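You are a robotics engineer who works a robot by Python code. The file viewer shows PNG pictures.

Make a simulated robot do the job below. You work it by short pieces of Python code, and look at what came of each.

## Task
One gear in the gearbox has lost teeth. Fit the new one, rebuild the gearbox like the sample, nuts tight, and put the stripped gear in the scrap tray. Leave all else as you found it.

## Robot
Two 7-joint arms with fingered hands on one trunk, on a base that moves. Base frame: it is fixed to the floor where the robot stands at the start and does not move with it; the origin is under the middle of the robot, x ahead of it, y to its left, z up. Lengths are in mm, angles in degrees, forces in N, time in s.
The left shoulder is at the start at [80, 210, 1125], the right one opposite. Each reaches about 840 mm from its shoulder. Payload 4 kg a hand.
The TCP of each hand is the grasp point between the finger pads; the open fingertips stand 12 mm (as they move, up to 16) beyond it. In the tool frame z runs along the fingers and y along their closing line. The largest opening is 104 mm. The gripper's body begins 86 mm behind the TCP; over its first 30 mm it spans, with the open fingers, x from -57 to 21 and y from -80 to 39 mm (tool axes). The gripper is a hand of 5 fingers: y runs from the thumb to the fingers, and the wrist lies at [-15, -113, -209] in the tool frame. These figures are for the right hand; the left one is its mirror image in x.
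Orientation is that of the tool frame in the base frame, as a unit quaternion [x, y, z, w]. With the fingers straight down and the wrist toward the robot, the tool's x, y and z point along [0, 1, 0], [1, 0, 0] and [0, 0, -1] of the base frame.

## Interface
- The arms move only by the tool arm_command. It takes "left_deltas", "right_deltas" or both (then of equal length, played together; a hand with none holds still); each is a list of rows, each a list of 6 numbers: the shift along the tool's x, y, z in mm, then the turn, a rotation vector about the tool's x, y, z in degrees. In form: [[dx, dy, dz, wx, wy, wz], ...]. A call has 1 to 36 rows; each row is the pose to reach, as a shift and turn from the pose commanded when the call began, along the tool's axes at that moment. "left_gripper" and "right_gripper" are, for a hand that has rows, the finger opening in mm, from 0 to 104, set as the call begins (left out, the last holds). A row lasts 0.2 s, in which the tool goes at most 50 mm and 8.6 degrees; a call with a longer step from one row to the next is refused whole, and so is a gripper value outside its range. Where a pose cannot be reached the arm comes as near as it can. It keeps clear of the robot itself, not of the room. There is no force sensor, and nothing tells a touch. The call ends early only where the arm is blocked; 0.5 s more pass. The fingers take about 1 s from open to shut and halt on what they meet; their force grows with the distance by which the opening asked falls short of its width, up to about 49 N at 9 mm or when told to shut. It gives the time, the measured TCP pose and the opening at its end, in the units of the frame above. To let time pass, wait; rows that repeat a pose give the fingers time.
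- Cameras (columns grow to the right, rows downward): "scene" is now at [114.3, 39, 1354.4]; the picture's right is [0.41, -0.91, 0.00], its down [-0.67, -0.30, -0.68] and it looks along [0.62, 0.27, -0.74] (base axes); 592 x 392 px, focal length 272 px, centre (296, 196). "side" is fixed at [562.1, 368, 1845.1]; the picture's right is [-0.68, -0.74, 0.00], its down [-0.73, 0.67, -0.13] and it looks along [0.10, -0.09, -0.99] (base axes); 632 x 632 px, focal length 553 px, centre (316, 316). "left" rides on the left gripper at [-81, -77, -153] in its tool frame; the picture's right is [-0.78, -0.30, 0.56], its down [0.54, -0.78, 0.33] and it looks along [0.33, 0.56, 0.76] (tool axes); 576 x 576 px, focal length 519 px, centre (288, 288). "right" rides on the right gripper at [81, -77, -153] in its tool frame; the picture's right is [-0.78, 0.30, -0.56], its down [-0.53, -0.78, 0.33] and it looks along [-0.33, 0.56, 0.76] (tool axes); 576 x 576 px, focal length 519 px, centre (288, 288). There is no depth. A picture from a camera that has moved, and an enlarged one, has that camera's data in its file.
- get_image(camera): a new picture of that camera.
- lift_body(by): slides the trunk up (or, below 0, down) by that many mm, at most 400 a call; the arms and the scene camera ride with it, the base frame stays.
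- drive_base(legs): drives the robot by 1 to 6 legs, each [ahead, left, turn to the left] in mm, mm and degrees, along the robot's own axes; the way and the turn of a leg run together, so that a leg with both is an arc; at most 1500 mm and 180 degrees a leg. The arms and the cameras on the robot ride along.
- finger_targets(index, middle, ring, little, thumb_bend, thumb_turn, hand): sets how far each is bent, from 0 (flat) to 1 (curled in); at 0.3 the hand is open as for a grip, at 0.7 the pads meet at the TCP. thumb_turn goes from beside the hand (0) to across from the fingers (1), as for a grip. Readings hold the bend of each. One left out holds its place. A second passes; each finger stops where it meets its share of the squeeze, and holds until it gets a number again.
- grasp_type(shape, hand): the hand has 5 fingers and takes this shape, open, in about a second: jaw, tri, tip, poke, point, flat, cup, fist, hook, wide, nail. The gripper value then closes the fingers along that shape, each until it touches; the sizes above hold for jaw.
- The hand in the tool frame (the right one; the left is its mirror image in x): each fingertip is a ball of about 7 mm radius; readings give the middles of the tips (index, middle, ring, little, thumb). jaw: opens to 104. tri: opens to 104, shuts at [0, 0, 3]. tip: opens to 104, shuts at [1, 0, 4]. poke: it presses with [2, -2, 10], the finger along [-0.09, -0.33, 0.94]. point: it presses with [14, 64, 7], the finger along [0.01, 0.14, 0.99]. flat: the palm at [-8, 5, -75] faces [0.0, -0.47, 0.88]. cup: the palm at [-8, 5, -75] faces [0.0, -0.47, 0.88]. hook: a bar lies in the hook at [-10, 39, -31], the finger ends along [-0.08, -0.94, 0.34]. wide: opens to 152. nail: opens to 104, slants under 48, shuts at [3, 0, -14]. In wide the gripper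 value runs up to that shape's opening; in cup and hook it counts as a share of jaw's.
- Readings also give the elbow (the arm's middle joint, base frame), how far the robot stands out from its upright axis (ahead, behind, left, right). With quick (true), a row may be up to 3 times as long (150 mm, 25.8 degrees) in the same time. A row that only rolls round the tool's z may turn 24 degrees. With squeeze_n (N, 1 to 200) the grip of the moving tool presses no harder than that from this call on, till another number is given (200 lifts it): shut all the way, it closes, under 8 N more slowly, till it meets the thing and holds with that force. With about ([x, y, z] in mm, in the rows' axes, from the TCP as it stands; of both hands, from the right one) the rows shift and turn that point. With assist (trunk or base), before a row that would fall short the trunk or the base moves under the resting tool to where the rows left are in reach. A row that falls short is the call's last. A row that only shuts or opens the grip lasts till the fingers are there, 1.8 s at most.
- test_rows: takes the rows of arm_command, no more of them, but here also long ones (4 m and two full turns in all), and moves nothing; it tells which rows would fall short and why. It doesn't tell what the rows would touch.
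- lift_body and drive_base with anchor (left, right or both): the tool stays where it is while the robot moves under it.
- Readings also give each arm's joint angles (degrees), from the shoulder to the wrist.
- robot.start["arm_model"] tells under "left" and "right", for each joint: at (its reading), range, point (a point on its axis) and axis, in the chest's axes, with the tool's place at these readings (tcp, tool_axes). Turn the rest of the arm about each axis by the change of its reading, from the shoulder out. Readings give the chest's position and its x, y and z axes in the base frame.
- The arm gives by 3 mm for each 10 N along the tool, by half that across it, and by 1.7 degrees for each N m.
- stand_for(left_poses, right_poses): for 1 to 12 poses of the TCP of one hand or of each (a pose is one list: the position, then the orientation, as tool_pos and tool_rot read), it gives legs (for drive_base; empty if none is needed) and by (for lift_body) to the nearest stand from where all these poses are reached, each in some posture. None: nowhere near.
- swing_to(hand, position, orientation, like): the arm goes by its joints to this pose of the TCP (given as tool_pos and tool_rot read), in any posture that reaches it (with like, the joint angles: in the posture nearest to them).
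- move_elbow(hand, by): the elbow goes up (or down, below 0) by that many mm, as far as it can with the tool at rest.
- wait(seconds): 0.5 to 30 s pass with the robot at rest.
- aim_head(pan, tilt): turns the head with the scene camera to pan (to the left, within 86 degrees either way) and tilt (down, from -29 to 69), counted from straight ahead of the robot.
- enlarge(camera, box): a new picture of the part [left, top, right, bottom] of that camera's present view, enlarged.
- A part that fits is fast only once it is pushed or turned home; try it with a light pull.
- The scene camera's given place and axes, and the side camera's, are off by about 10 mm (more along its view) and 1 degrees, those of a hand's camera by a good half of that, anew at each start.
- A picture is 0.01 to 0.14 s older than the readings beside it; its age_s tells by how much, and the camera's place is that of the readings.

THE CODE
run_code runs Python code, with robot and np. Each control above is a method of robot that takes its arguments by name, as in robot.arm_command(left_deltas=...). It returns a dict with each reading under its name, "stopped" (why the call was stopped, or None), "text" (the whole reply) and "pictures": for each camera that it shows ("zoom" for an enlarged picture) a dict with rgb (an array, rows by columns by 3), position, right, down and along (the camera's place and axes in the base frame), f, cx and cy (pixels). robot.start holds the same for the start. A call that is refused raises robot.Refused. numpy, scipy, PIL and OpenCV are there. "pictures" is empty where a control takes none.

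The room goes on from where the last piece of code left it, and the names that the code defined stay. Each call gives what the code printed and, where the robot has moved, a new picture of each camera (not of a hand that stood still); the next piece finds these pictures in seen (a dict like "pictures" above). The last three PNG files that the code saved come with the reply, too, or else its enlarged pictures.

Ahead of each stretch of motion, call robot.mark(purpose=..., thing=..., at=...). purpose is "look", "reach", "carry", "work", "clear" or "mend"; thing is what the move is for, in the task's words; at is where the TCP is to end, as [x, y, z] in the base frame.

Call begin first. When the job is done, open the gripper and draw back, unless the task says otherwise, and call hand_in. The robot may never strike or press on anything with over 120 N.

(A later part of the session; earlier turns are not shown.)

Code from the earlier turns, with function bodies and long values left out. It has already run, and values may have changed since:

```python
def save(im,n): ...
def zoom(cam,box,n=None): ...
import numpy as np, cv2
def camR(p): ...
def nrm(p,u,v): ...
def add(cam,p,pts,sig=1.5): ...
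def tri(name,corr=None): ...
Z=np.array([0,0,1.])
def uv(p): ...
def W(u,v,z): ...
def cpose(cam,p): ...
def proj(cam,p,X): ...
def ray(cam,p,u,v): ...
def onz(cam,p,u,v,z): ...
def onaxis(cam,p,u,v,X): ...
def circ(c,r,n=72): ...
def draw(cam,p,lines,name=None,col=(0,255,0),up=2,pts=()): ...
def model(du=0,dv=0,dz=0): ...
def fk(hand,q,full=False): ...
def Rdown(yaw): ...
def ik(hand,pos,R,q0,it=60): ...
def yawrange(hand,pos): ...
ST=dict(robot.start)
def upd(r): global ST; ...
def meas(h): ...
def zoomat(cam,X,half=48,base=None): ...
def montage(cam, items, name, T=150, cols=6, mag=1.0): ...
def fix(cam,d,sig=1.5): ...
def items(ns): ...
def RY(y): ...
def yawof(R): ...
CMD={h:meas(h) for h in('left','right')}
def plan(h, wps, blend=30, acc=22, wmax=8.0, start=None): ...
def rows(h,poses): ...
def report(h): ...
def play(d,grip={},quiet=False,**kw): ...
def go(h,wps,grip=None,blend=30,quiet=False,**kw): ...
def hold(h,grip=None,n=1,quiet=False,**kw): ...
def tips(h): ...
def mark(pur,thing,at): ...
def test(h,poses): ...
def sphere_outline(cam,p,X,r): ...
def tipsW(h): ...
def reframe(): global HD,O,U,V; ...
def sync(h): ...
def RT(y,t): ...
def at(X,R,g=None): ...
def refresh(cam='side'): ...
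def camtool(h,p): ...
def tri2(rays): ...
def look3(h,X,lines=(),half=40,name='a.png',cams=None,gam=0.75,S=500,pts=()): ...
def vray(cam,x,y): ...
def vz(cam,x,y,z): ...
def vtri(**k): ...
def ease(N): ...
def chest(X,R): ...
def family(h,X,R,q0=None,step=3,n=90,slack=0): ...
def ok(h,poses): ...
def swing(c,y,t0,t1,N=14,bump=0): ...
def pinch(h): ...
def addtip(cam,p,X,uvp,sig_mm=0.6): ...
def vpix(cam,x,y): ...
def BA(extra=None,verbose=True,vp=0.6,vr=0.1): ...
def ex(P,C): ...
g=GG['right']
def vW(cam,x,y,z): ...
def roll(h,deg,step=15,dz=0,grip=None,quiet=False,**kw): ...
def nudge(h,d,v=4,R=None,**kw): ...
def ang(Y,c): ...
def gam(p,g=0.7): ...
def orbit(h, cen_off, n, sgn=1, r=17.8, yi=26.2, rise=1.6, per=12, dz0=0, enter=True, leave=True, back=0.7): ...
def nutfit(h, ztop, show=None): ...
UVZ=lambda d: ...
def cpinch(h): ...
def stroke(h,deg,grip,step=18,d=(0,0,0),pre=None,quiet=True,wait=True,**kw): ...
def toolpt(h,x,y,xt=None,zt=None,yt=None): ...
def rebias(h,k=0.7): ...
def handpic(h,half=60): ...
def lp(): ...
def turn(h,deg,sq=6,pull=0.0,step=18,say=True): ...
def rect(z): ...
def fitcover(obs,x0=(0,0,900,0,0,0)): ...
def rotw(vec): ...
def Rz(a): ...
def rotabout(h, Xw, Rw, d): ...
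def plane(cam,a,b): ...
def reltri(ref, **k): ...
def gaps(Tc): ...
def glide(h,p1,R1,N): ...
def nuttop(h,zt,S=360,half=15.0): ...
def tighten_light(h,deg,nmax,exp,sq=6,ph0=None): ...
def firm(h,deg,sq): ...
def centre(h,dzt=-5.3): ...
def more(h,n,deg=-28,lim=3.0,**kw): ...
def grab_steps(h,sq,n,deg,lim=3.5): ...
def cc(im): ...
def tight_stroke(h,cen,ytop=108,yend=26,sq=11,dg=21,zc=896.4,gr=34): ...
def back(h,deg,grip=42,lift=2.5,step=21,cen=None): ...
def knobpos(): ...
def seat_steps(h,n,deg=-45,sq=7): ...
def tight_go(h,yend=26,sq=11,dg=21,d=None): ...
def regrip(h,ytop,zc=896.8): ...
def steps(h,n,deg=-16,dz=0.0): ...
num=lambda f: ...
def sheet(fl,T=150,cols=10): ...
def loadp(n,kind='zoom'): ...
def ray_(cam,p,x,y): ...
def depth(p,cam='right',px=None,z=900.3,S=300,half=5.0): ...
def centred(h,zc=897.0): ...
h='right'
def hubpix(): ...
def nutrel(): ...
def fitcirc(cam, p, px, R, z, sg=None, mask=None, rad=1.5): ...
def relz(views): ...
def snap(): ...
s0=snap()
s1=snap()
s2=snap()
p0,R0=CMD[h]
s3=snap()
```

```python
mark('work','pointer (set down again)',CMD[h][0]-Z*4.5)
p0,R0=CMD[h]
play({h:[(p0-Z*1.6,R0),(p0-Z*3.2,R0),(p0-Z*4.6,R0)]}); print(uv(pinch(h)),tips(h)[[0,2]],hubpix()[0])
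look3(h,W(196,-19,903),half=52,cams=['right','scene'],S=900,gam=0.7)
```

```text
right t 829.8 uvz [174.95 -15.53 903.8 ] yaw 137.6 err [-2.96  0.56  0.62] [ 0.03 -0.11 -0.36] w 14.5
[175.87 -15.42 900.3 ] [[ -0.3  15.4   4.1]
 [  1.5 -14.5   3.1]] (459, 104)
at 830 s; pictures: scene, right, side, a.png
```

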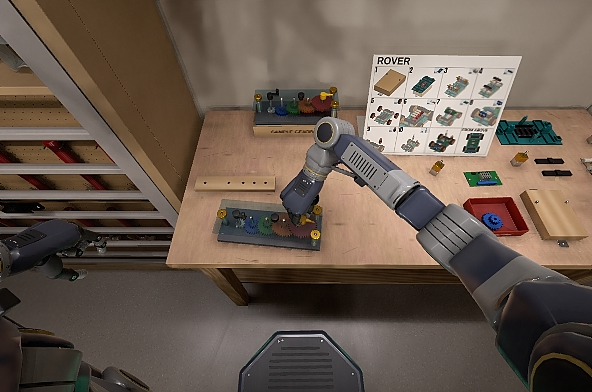

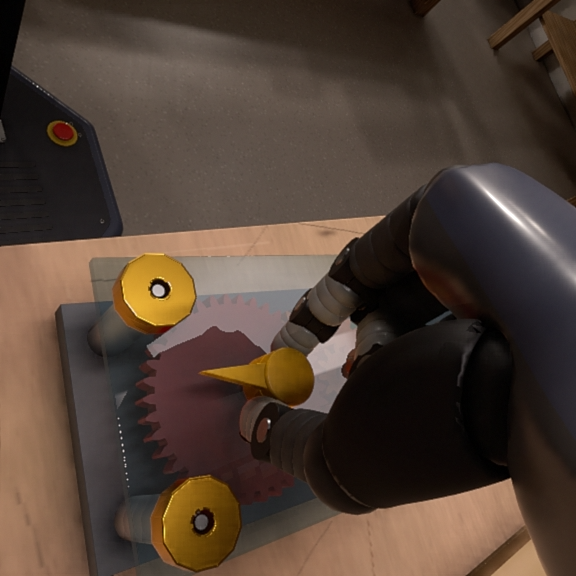

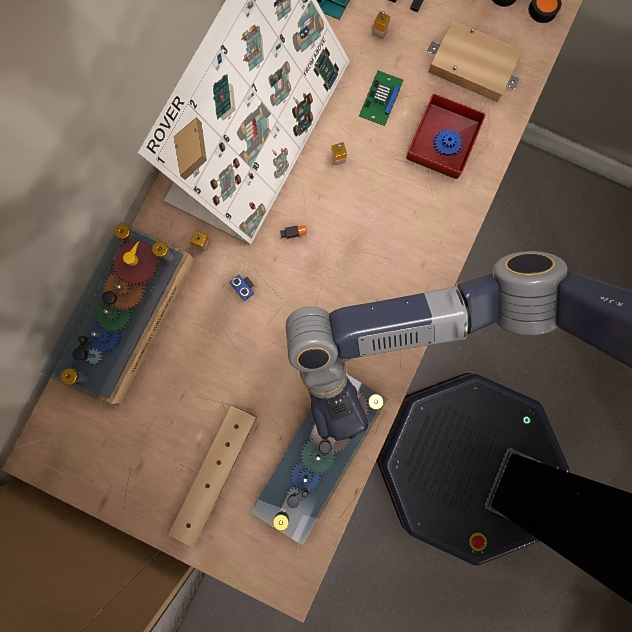

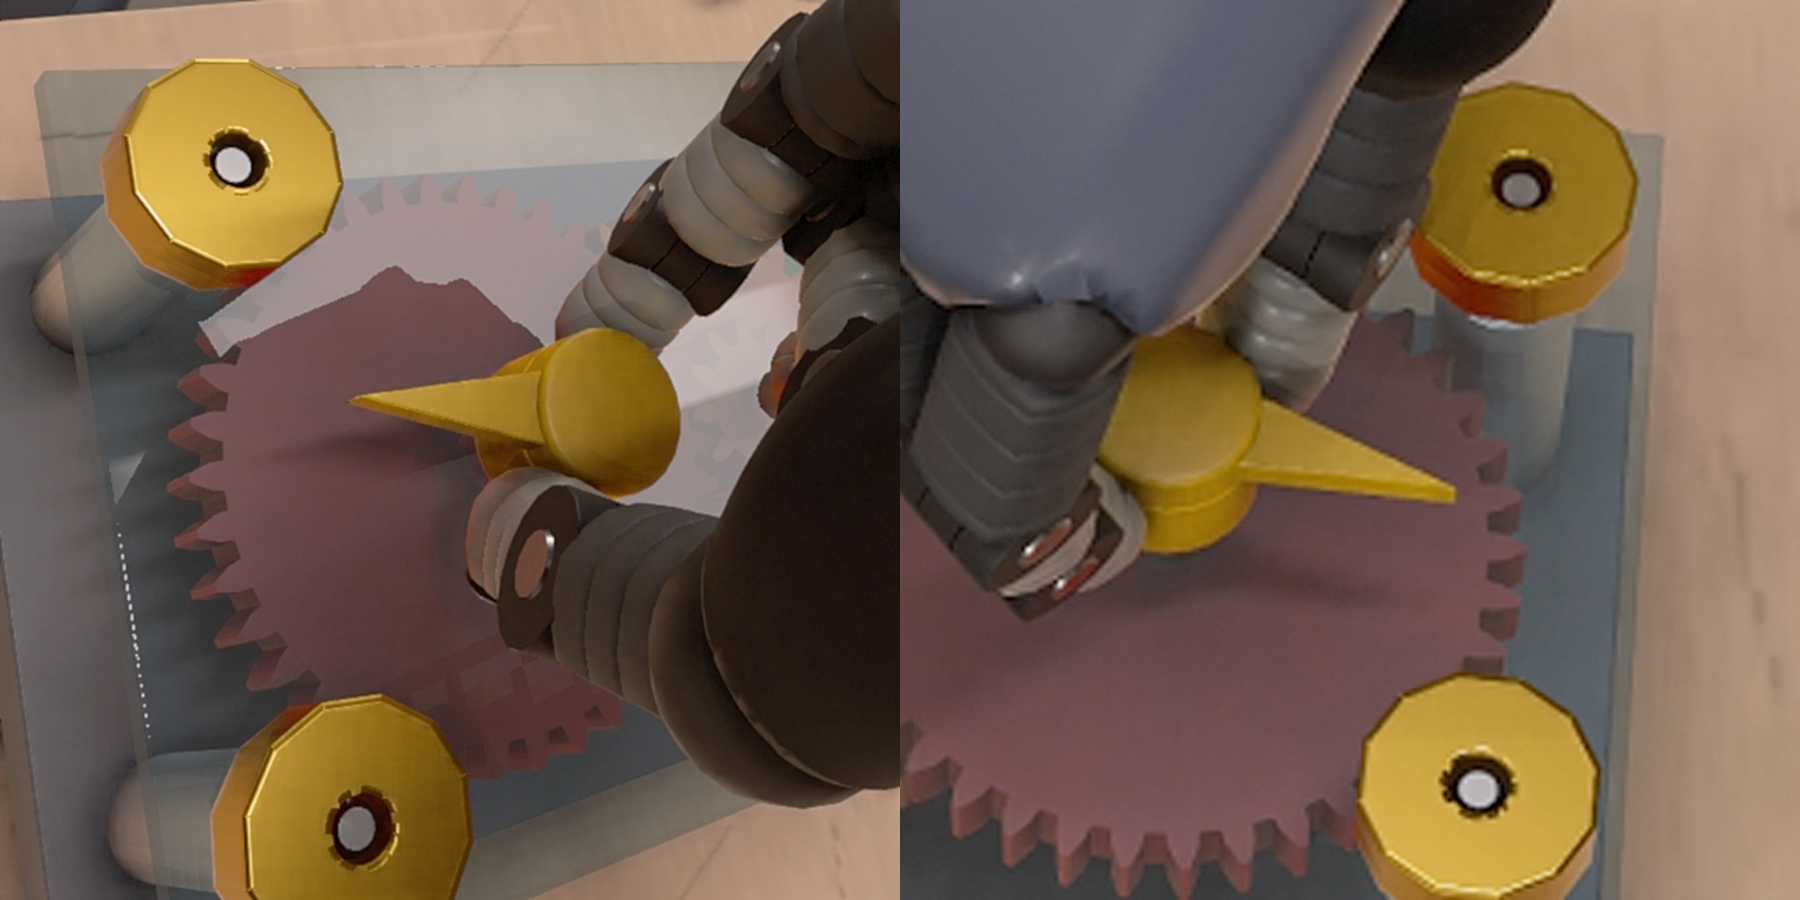

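```python
Rr_=RY(62); rest=at(W(345,-150,1010),Rr_,g)
mark('clear','pointer',rest)
p0,R0=CMD[h]
pr=plan(h,[(p0+Z*50,R0,18),(rest,Rr_,38)],blend=24); t=ok(h,pr); print(len(pr),t)
if 'every' in t:
    play({h:[(p0,R0)]},{h:34},quiet=True)
    play({h:pr},{h:None})
    a=zoomat('scene',W(88,-8,880),62); save((255*(a['rgb']/255.)**0.75).astype(np.uint8),'a.png')
    b=zoomat('side',W(88,-8,880),100); c_=zoomat('side',W(130,350,900),100); save(np.hstack([b['rgb'],c_['rgb']]),'b.png')
```

```text
14 every row is in reach
right t 834.6 uvz [ 341.52 -150.36 1013.8 ] yaw 62.0 err [-3.15 -1.22  0.3 ] [ 0.37 -0.3   0.02] w 33.0
at 835 s; pictures: scene, right, side, a.png, b.png
```

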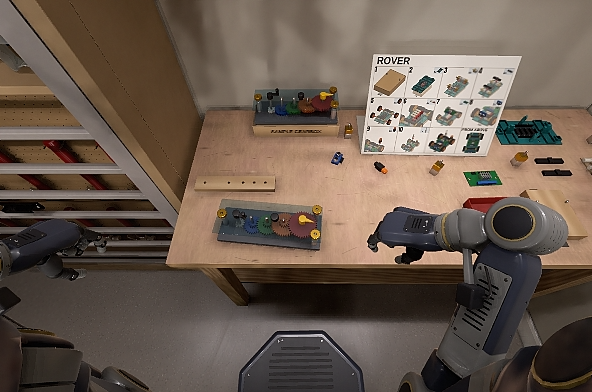

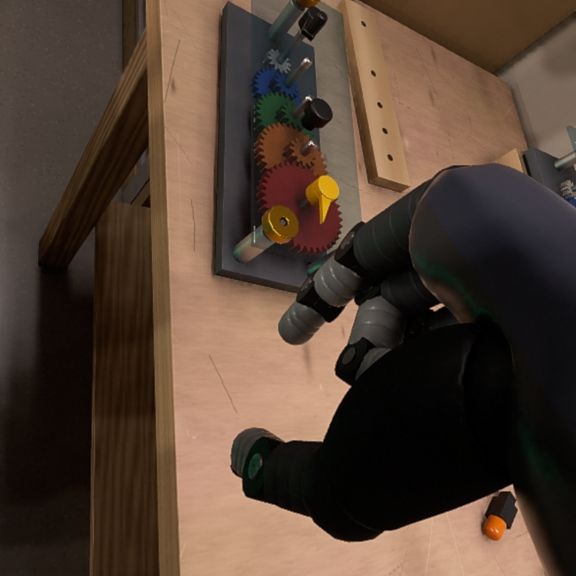

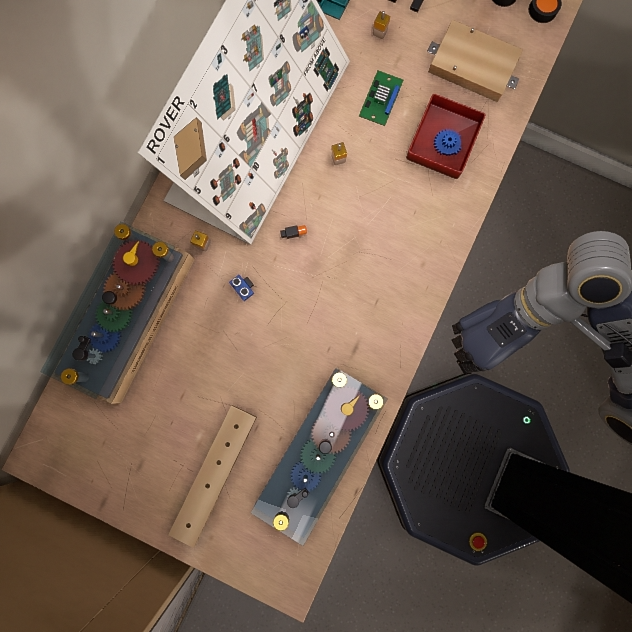

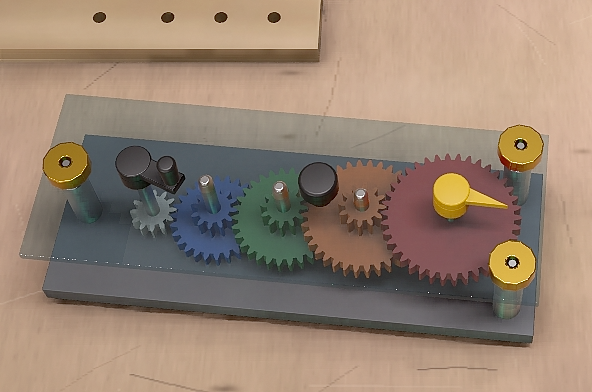

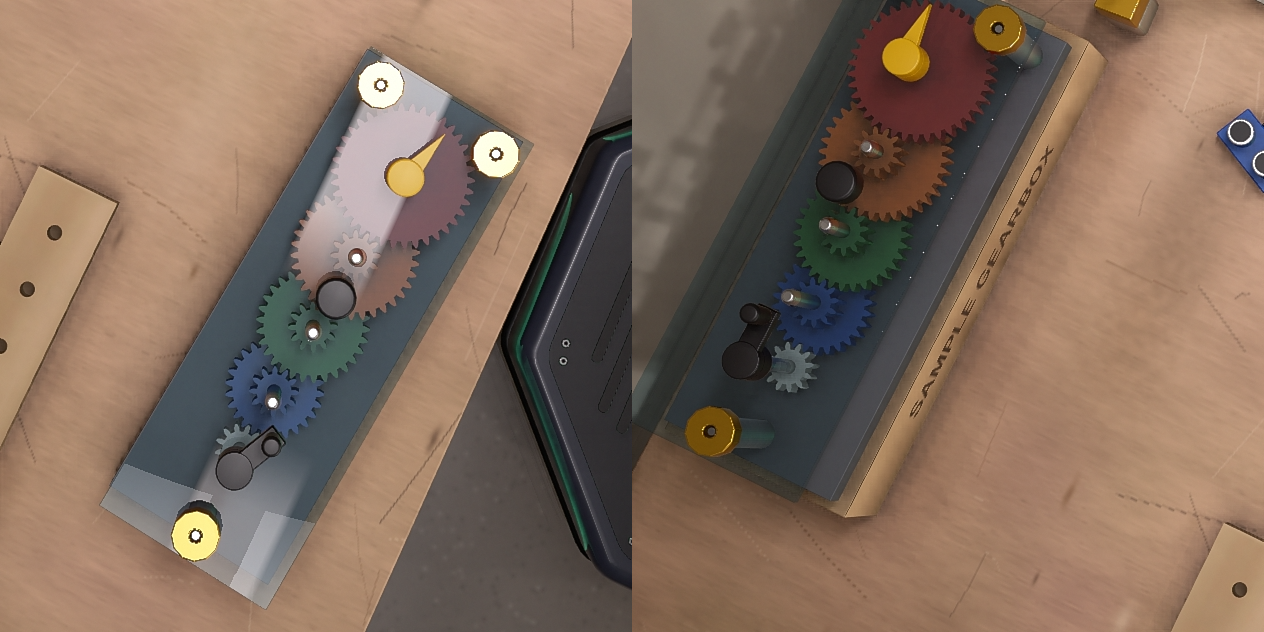

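```python
gm=lambda p,g_=0.7:(255*(p['rgb']/255.)**g_).astype(np.uint8)
r1=gm(zoomat('right',W(30,-3,865),60)); r2=gm(zoomat('right',W(135,-12,872),75)); l1=gm(zoomat('left',W(15,-3,865),70))
save(np.hstack([np.rot90(r1,1),np.rot90(r2,1),l1]),'a.png')
s0=robot.start['pictures']['side']['rgb']; s1=robot.get_image(camera='side')['pictures']['side']['rgb']
df=np.clip(np.abs(cv2.GaussianBlur(s0,(0,0),1).astype(int)-cv2.GaussianBlur(s1,(0,0),1).astype(int))*3,0,255).astype(np.uint8)
save(np.hstack([s0,s1,df]),'b.png')
a=gm(zoomat('scene',W(55,-5,870),50)); b=gm(zoomat('scene',W(90,375,905),50)); t_=gm(zoom('side',[395,85,500,190]))
save(np.hstack([np.vstack([a,b]),cv2.resize(t_,(784,784))]),'c.png')
```

```text
at 835 s; pictures: a.png, b.png, c.png
```

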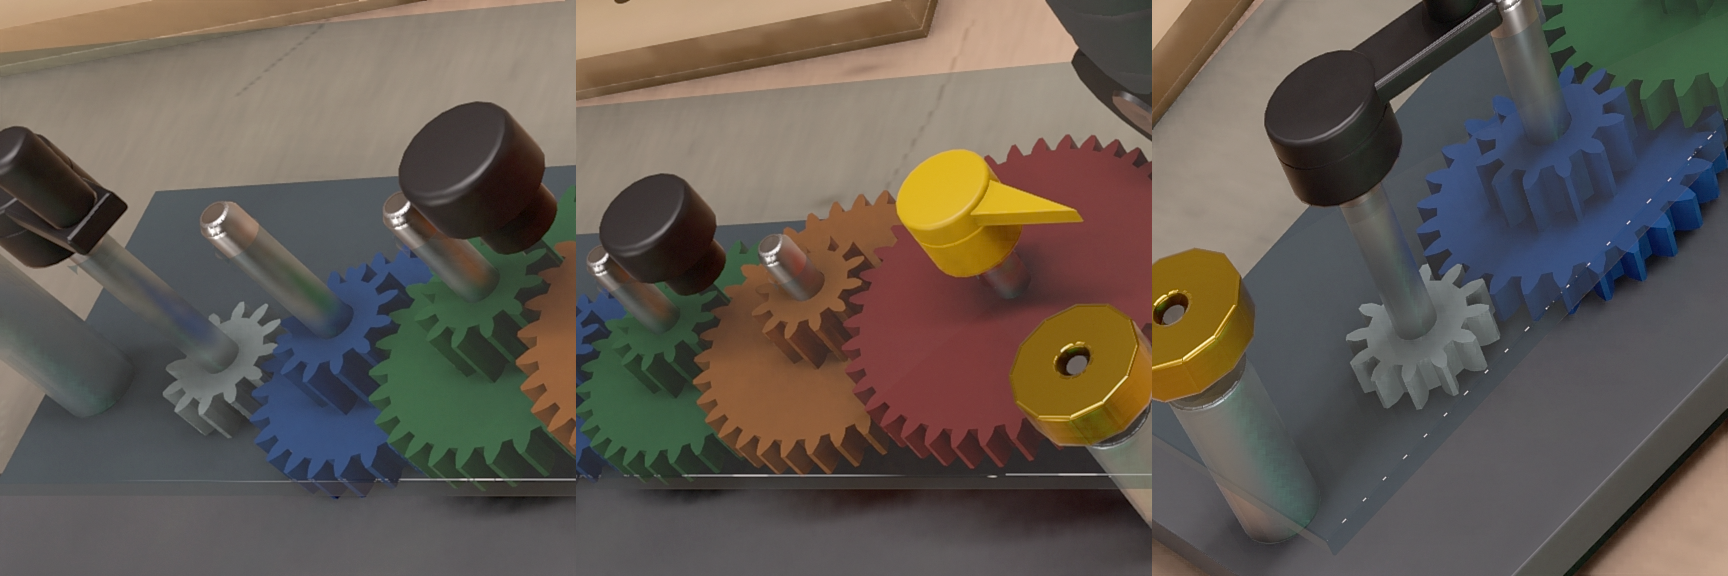

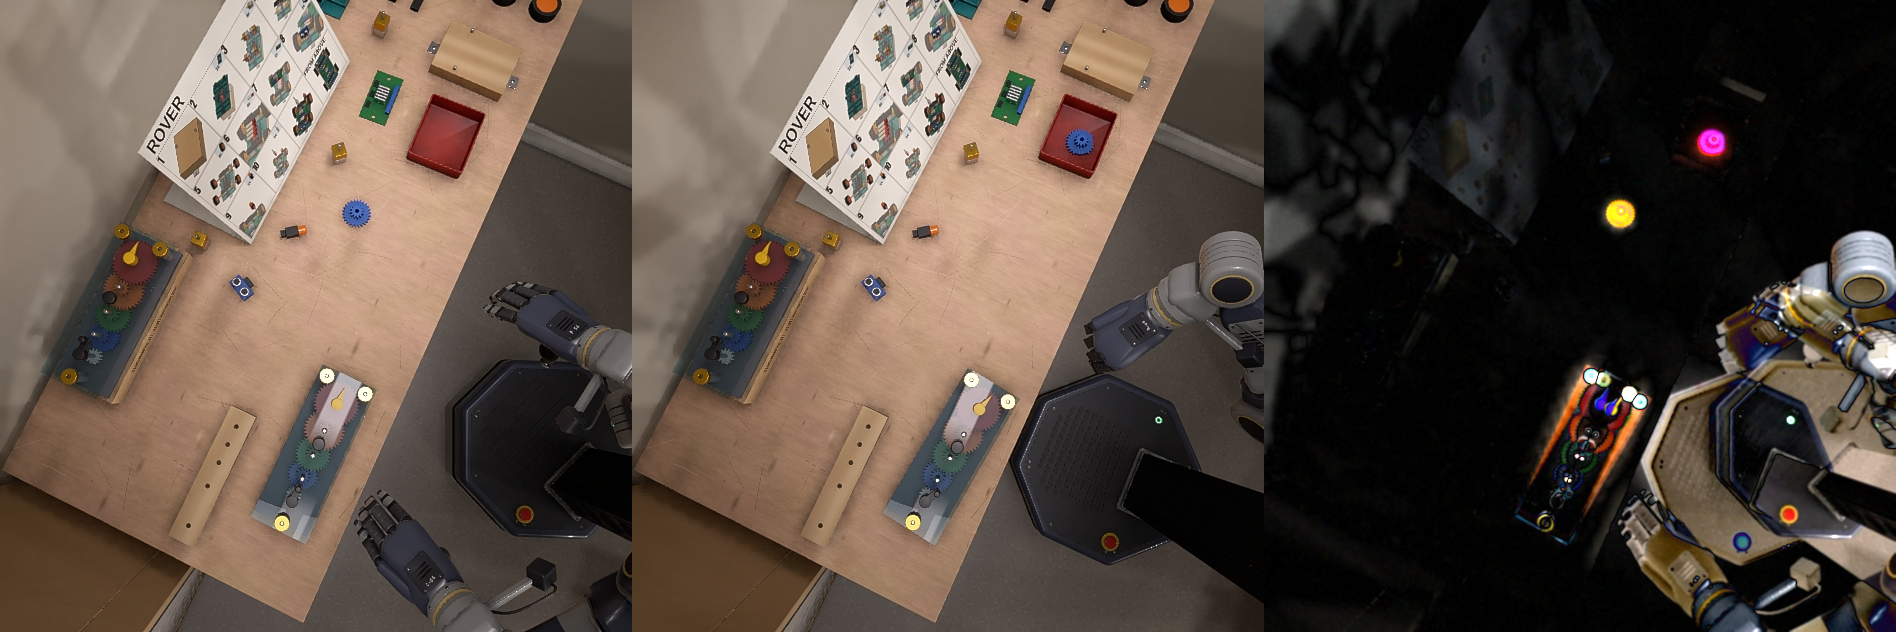

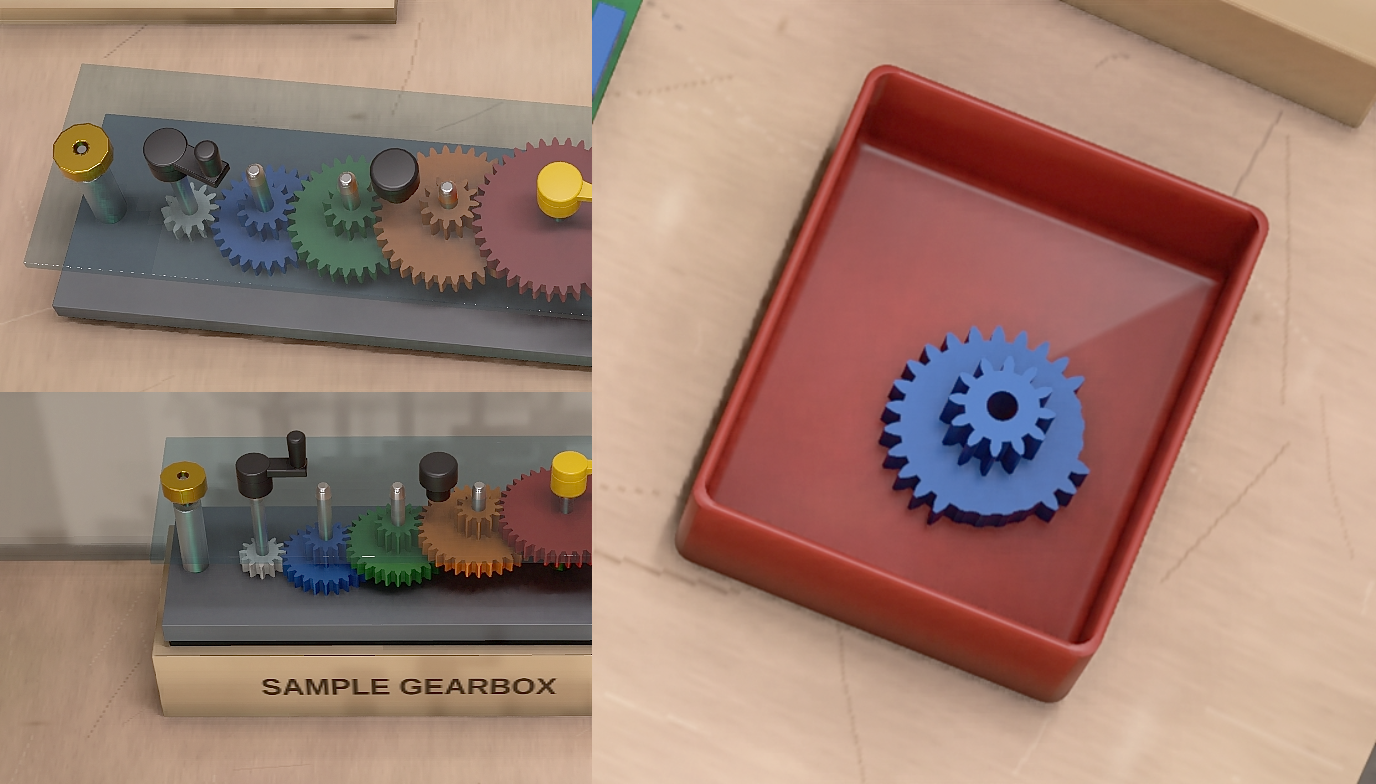

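```python
look3('right',W(88,-9,897),half=100,cams=['right','scene'],S=900,gam=0.7)
```

```text
at 835 s; pictures: a.png
```

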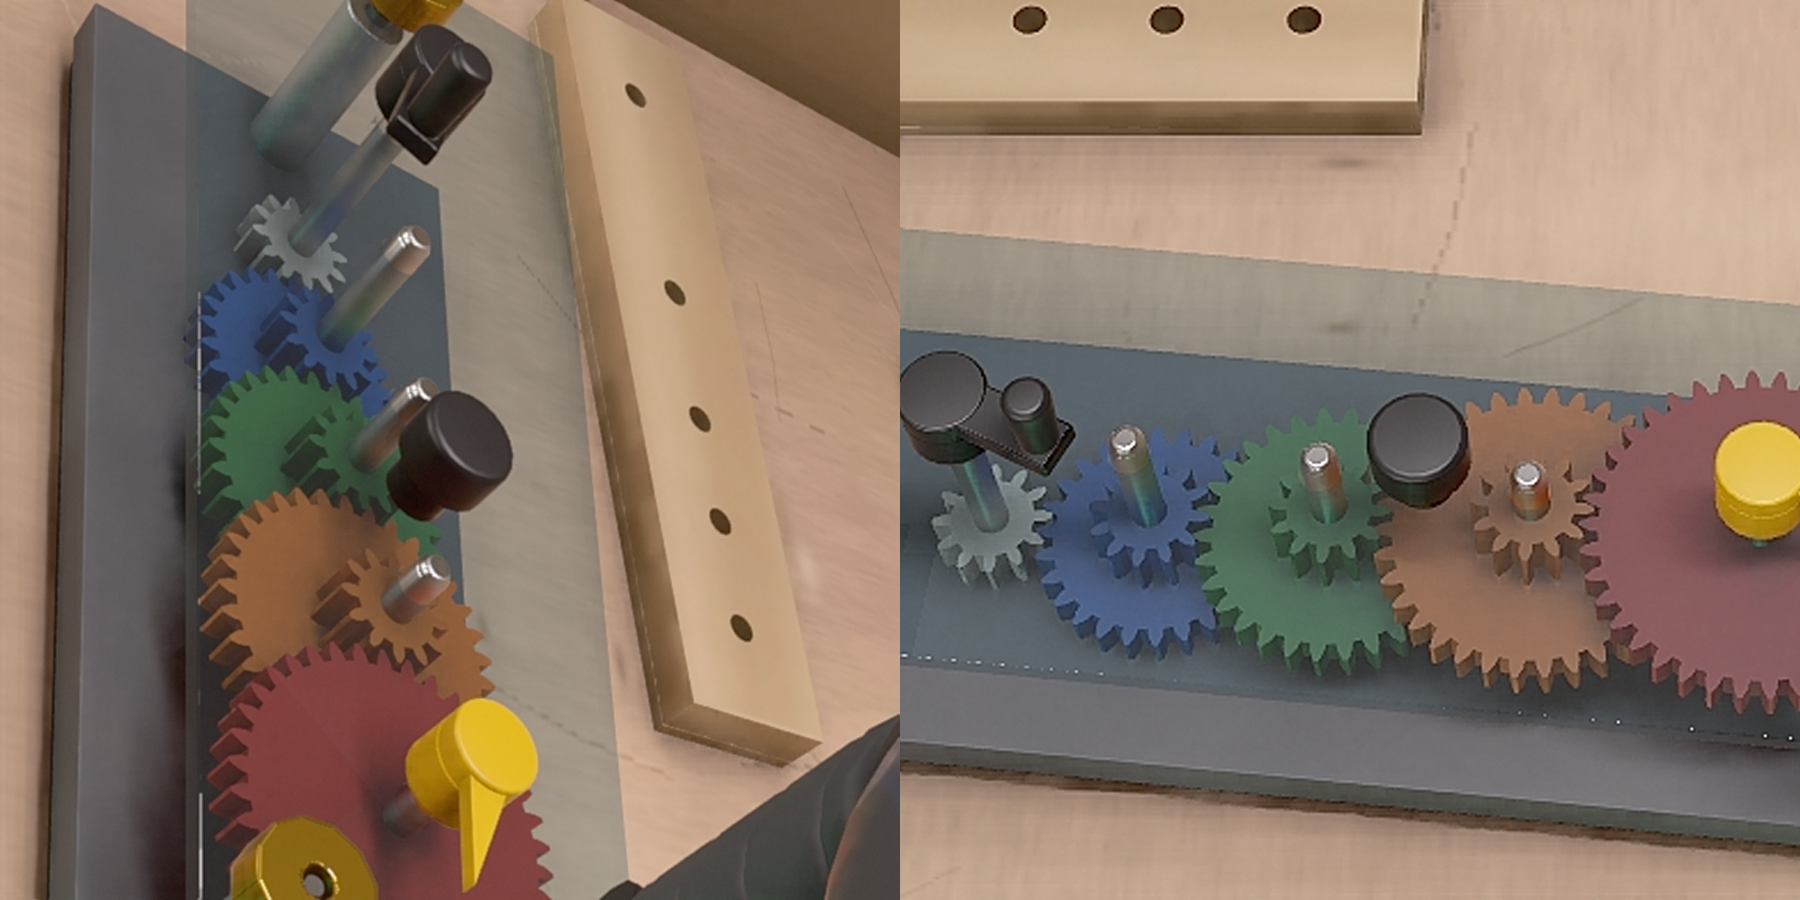

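```python
for n,a,b in [('blue',(417,237),(1126,439)),('green',(423,389),(1318,456)),('orange',(437,568),(1528,474)),('knob',(472,435),(1418,437)),('pointer',(496,747),(1760,464)),('crank',(436,56),(943,390))]:
    print(n,end=' '); vtri(right=a,scene=b)
print(ST['left_gripper_width'],ST['right_gripper_width'],uv(pinch('left')),uv(pinch('right')))
```

```text
blue tri [ 38.53  -6.65 894.05] [1.3, 1.3]
green tri [ 80.25 -10.53 893.64] [1.51, 1.51]
orange tri [125.8  -14.2  893.74] [1.1, 1.1]
knob tri [103.26 -13.09 908.43] [1.04, 1.04]
pointer tri [175.54 -18.32 907.5 ] [0.82, 0.82]
crank tri [  0.97  -4.91 908.98] [3.07, 3.07]
34.5 33.0 [-228.45 -175.76 1031.5 ] [ 341.87 -151.2  1010.3 ]
at 835 s; pictures: none, as the robot has not moved
```

Request:
hand_in()

```text
Handed in.
```

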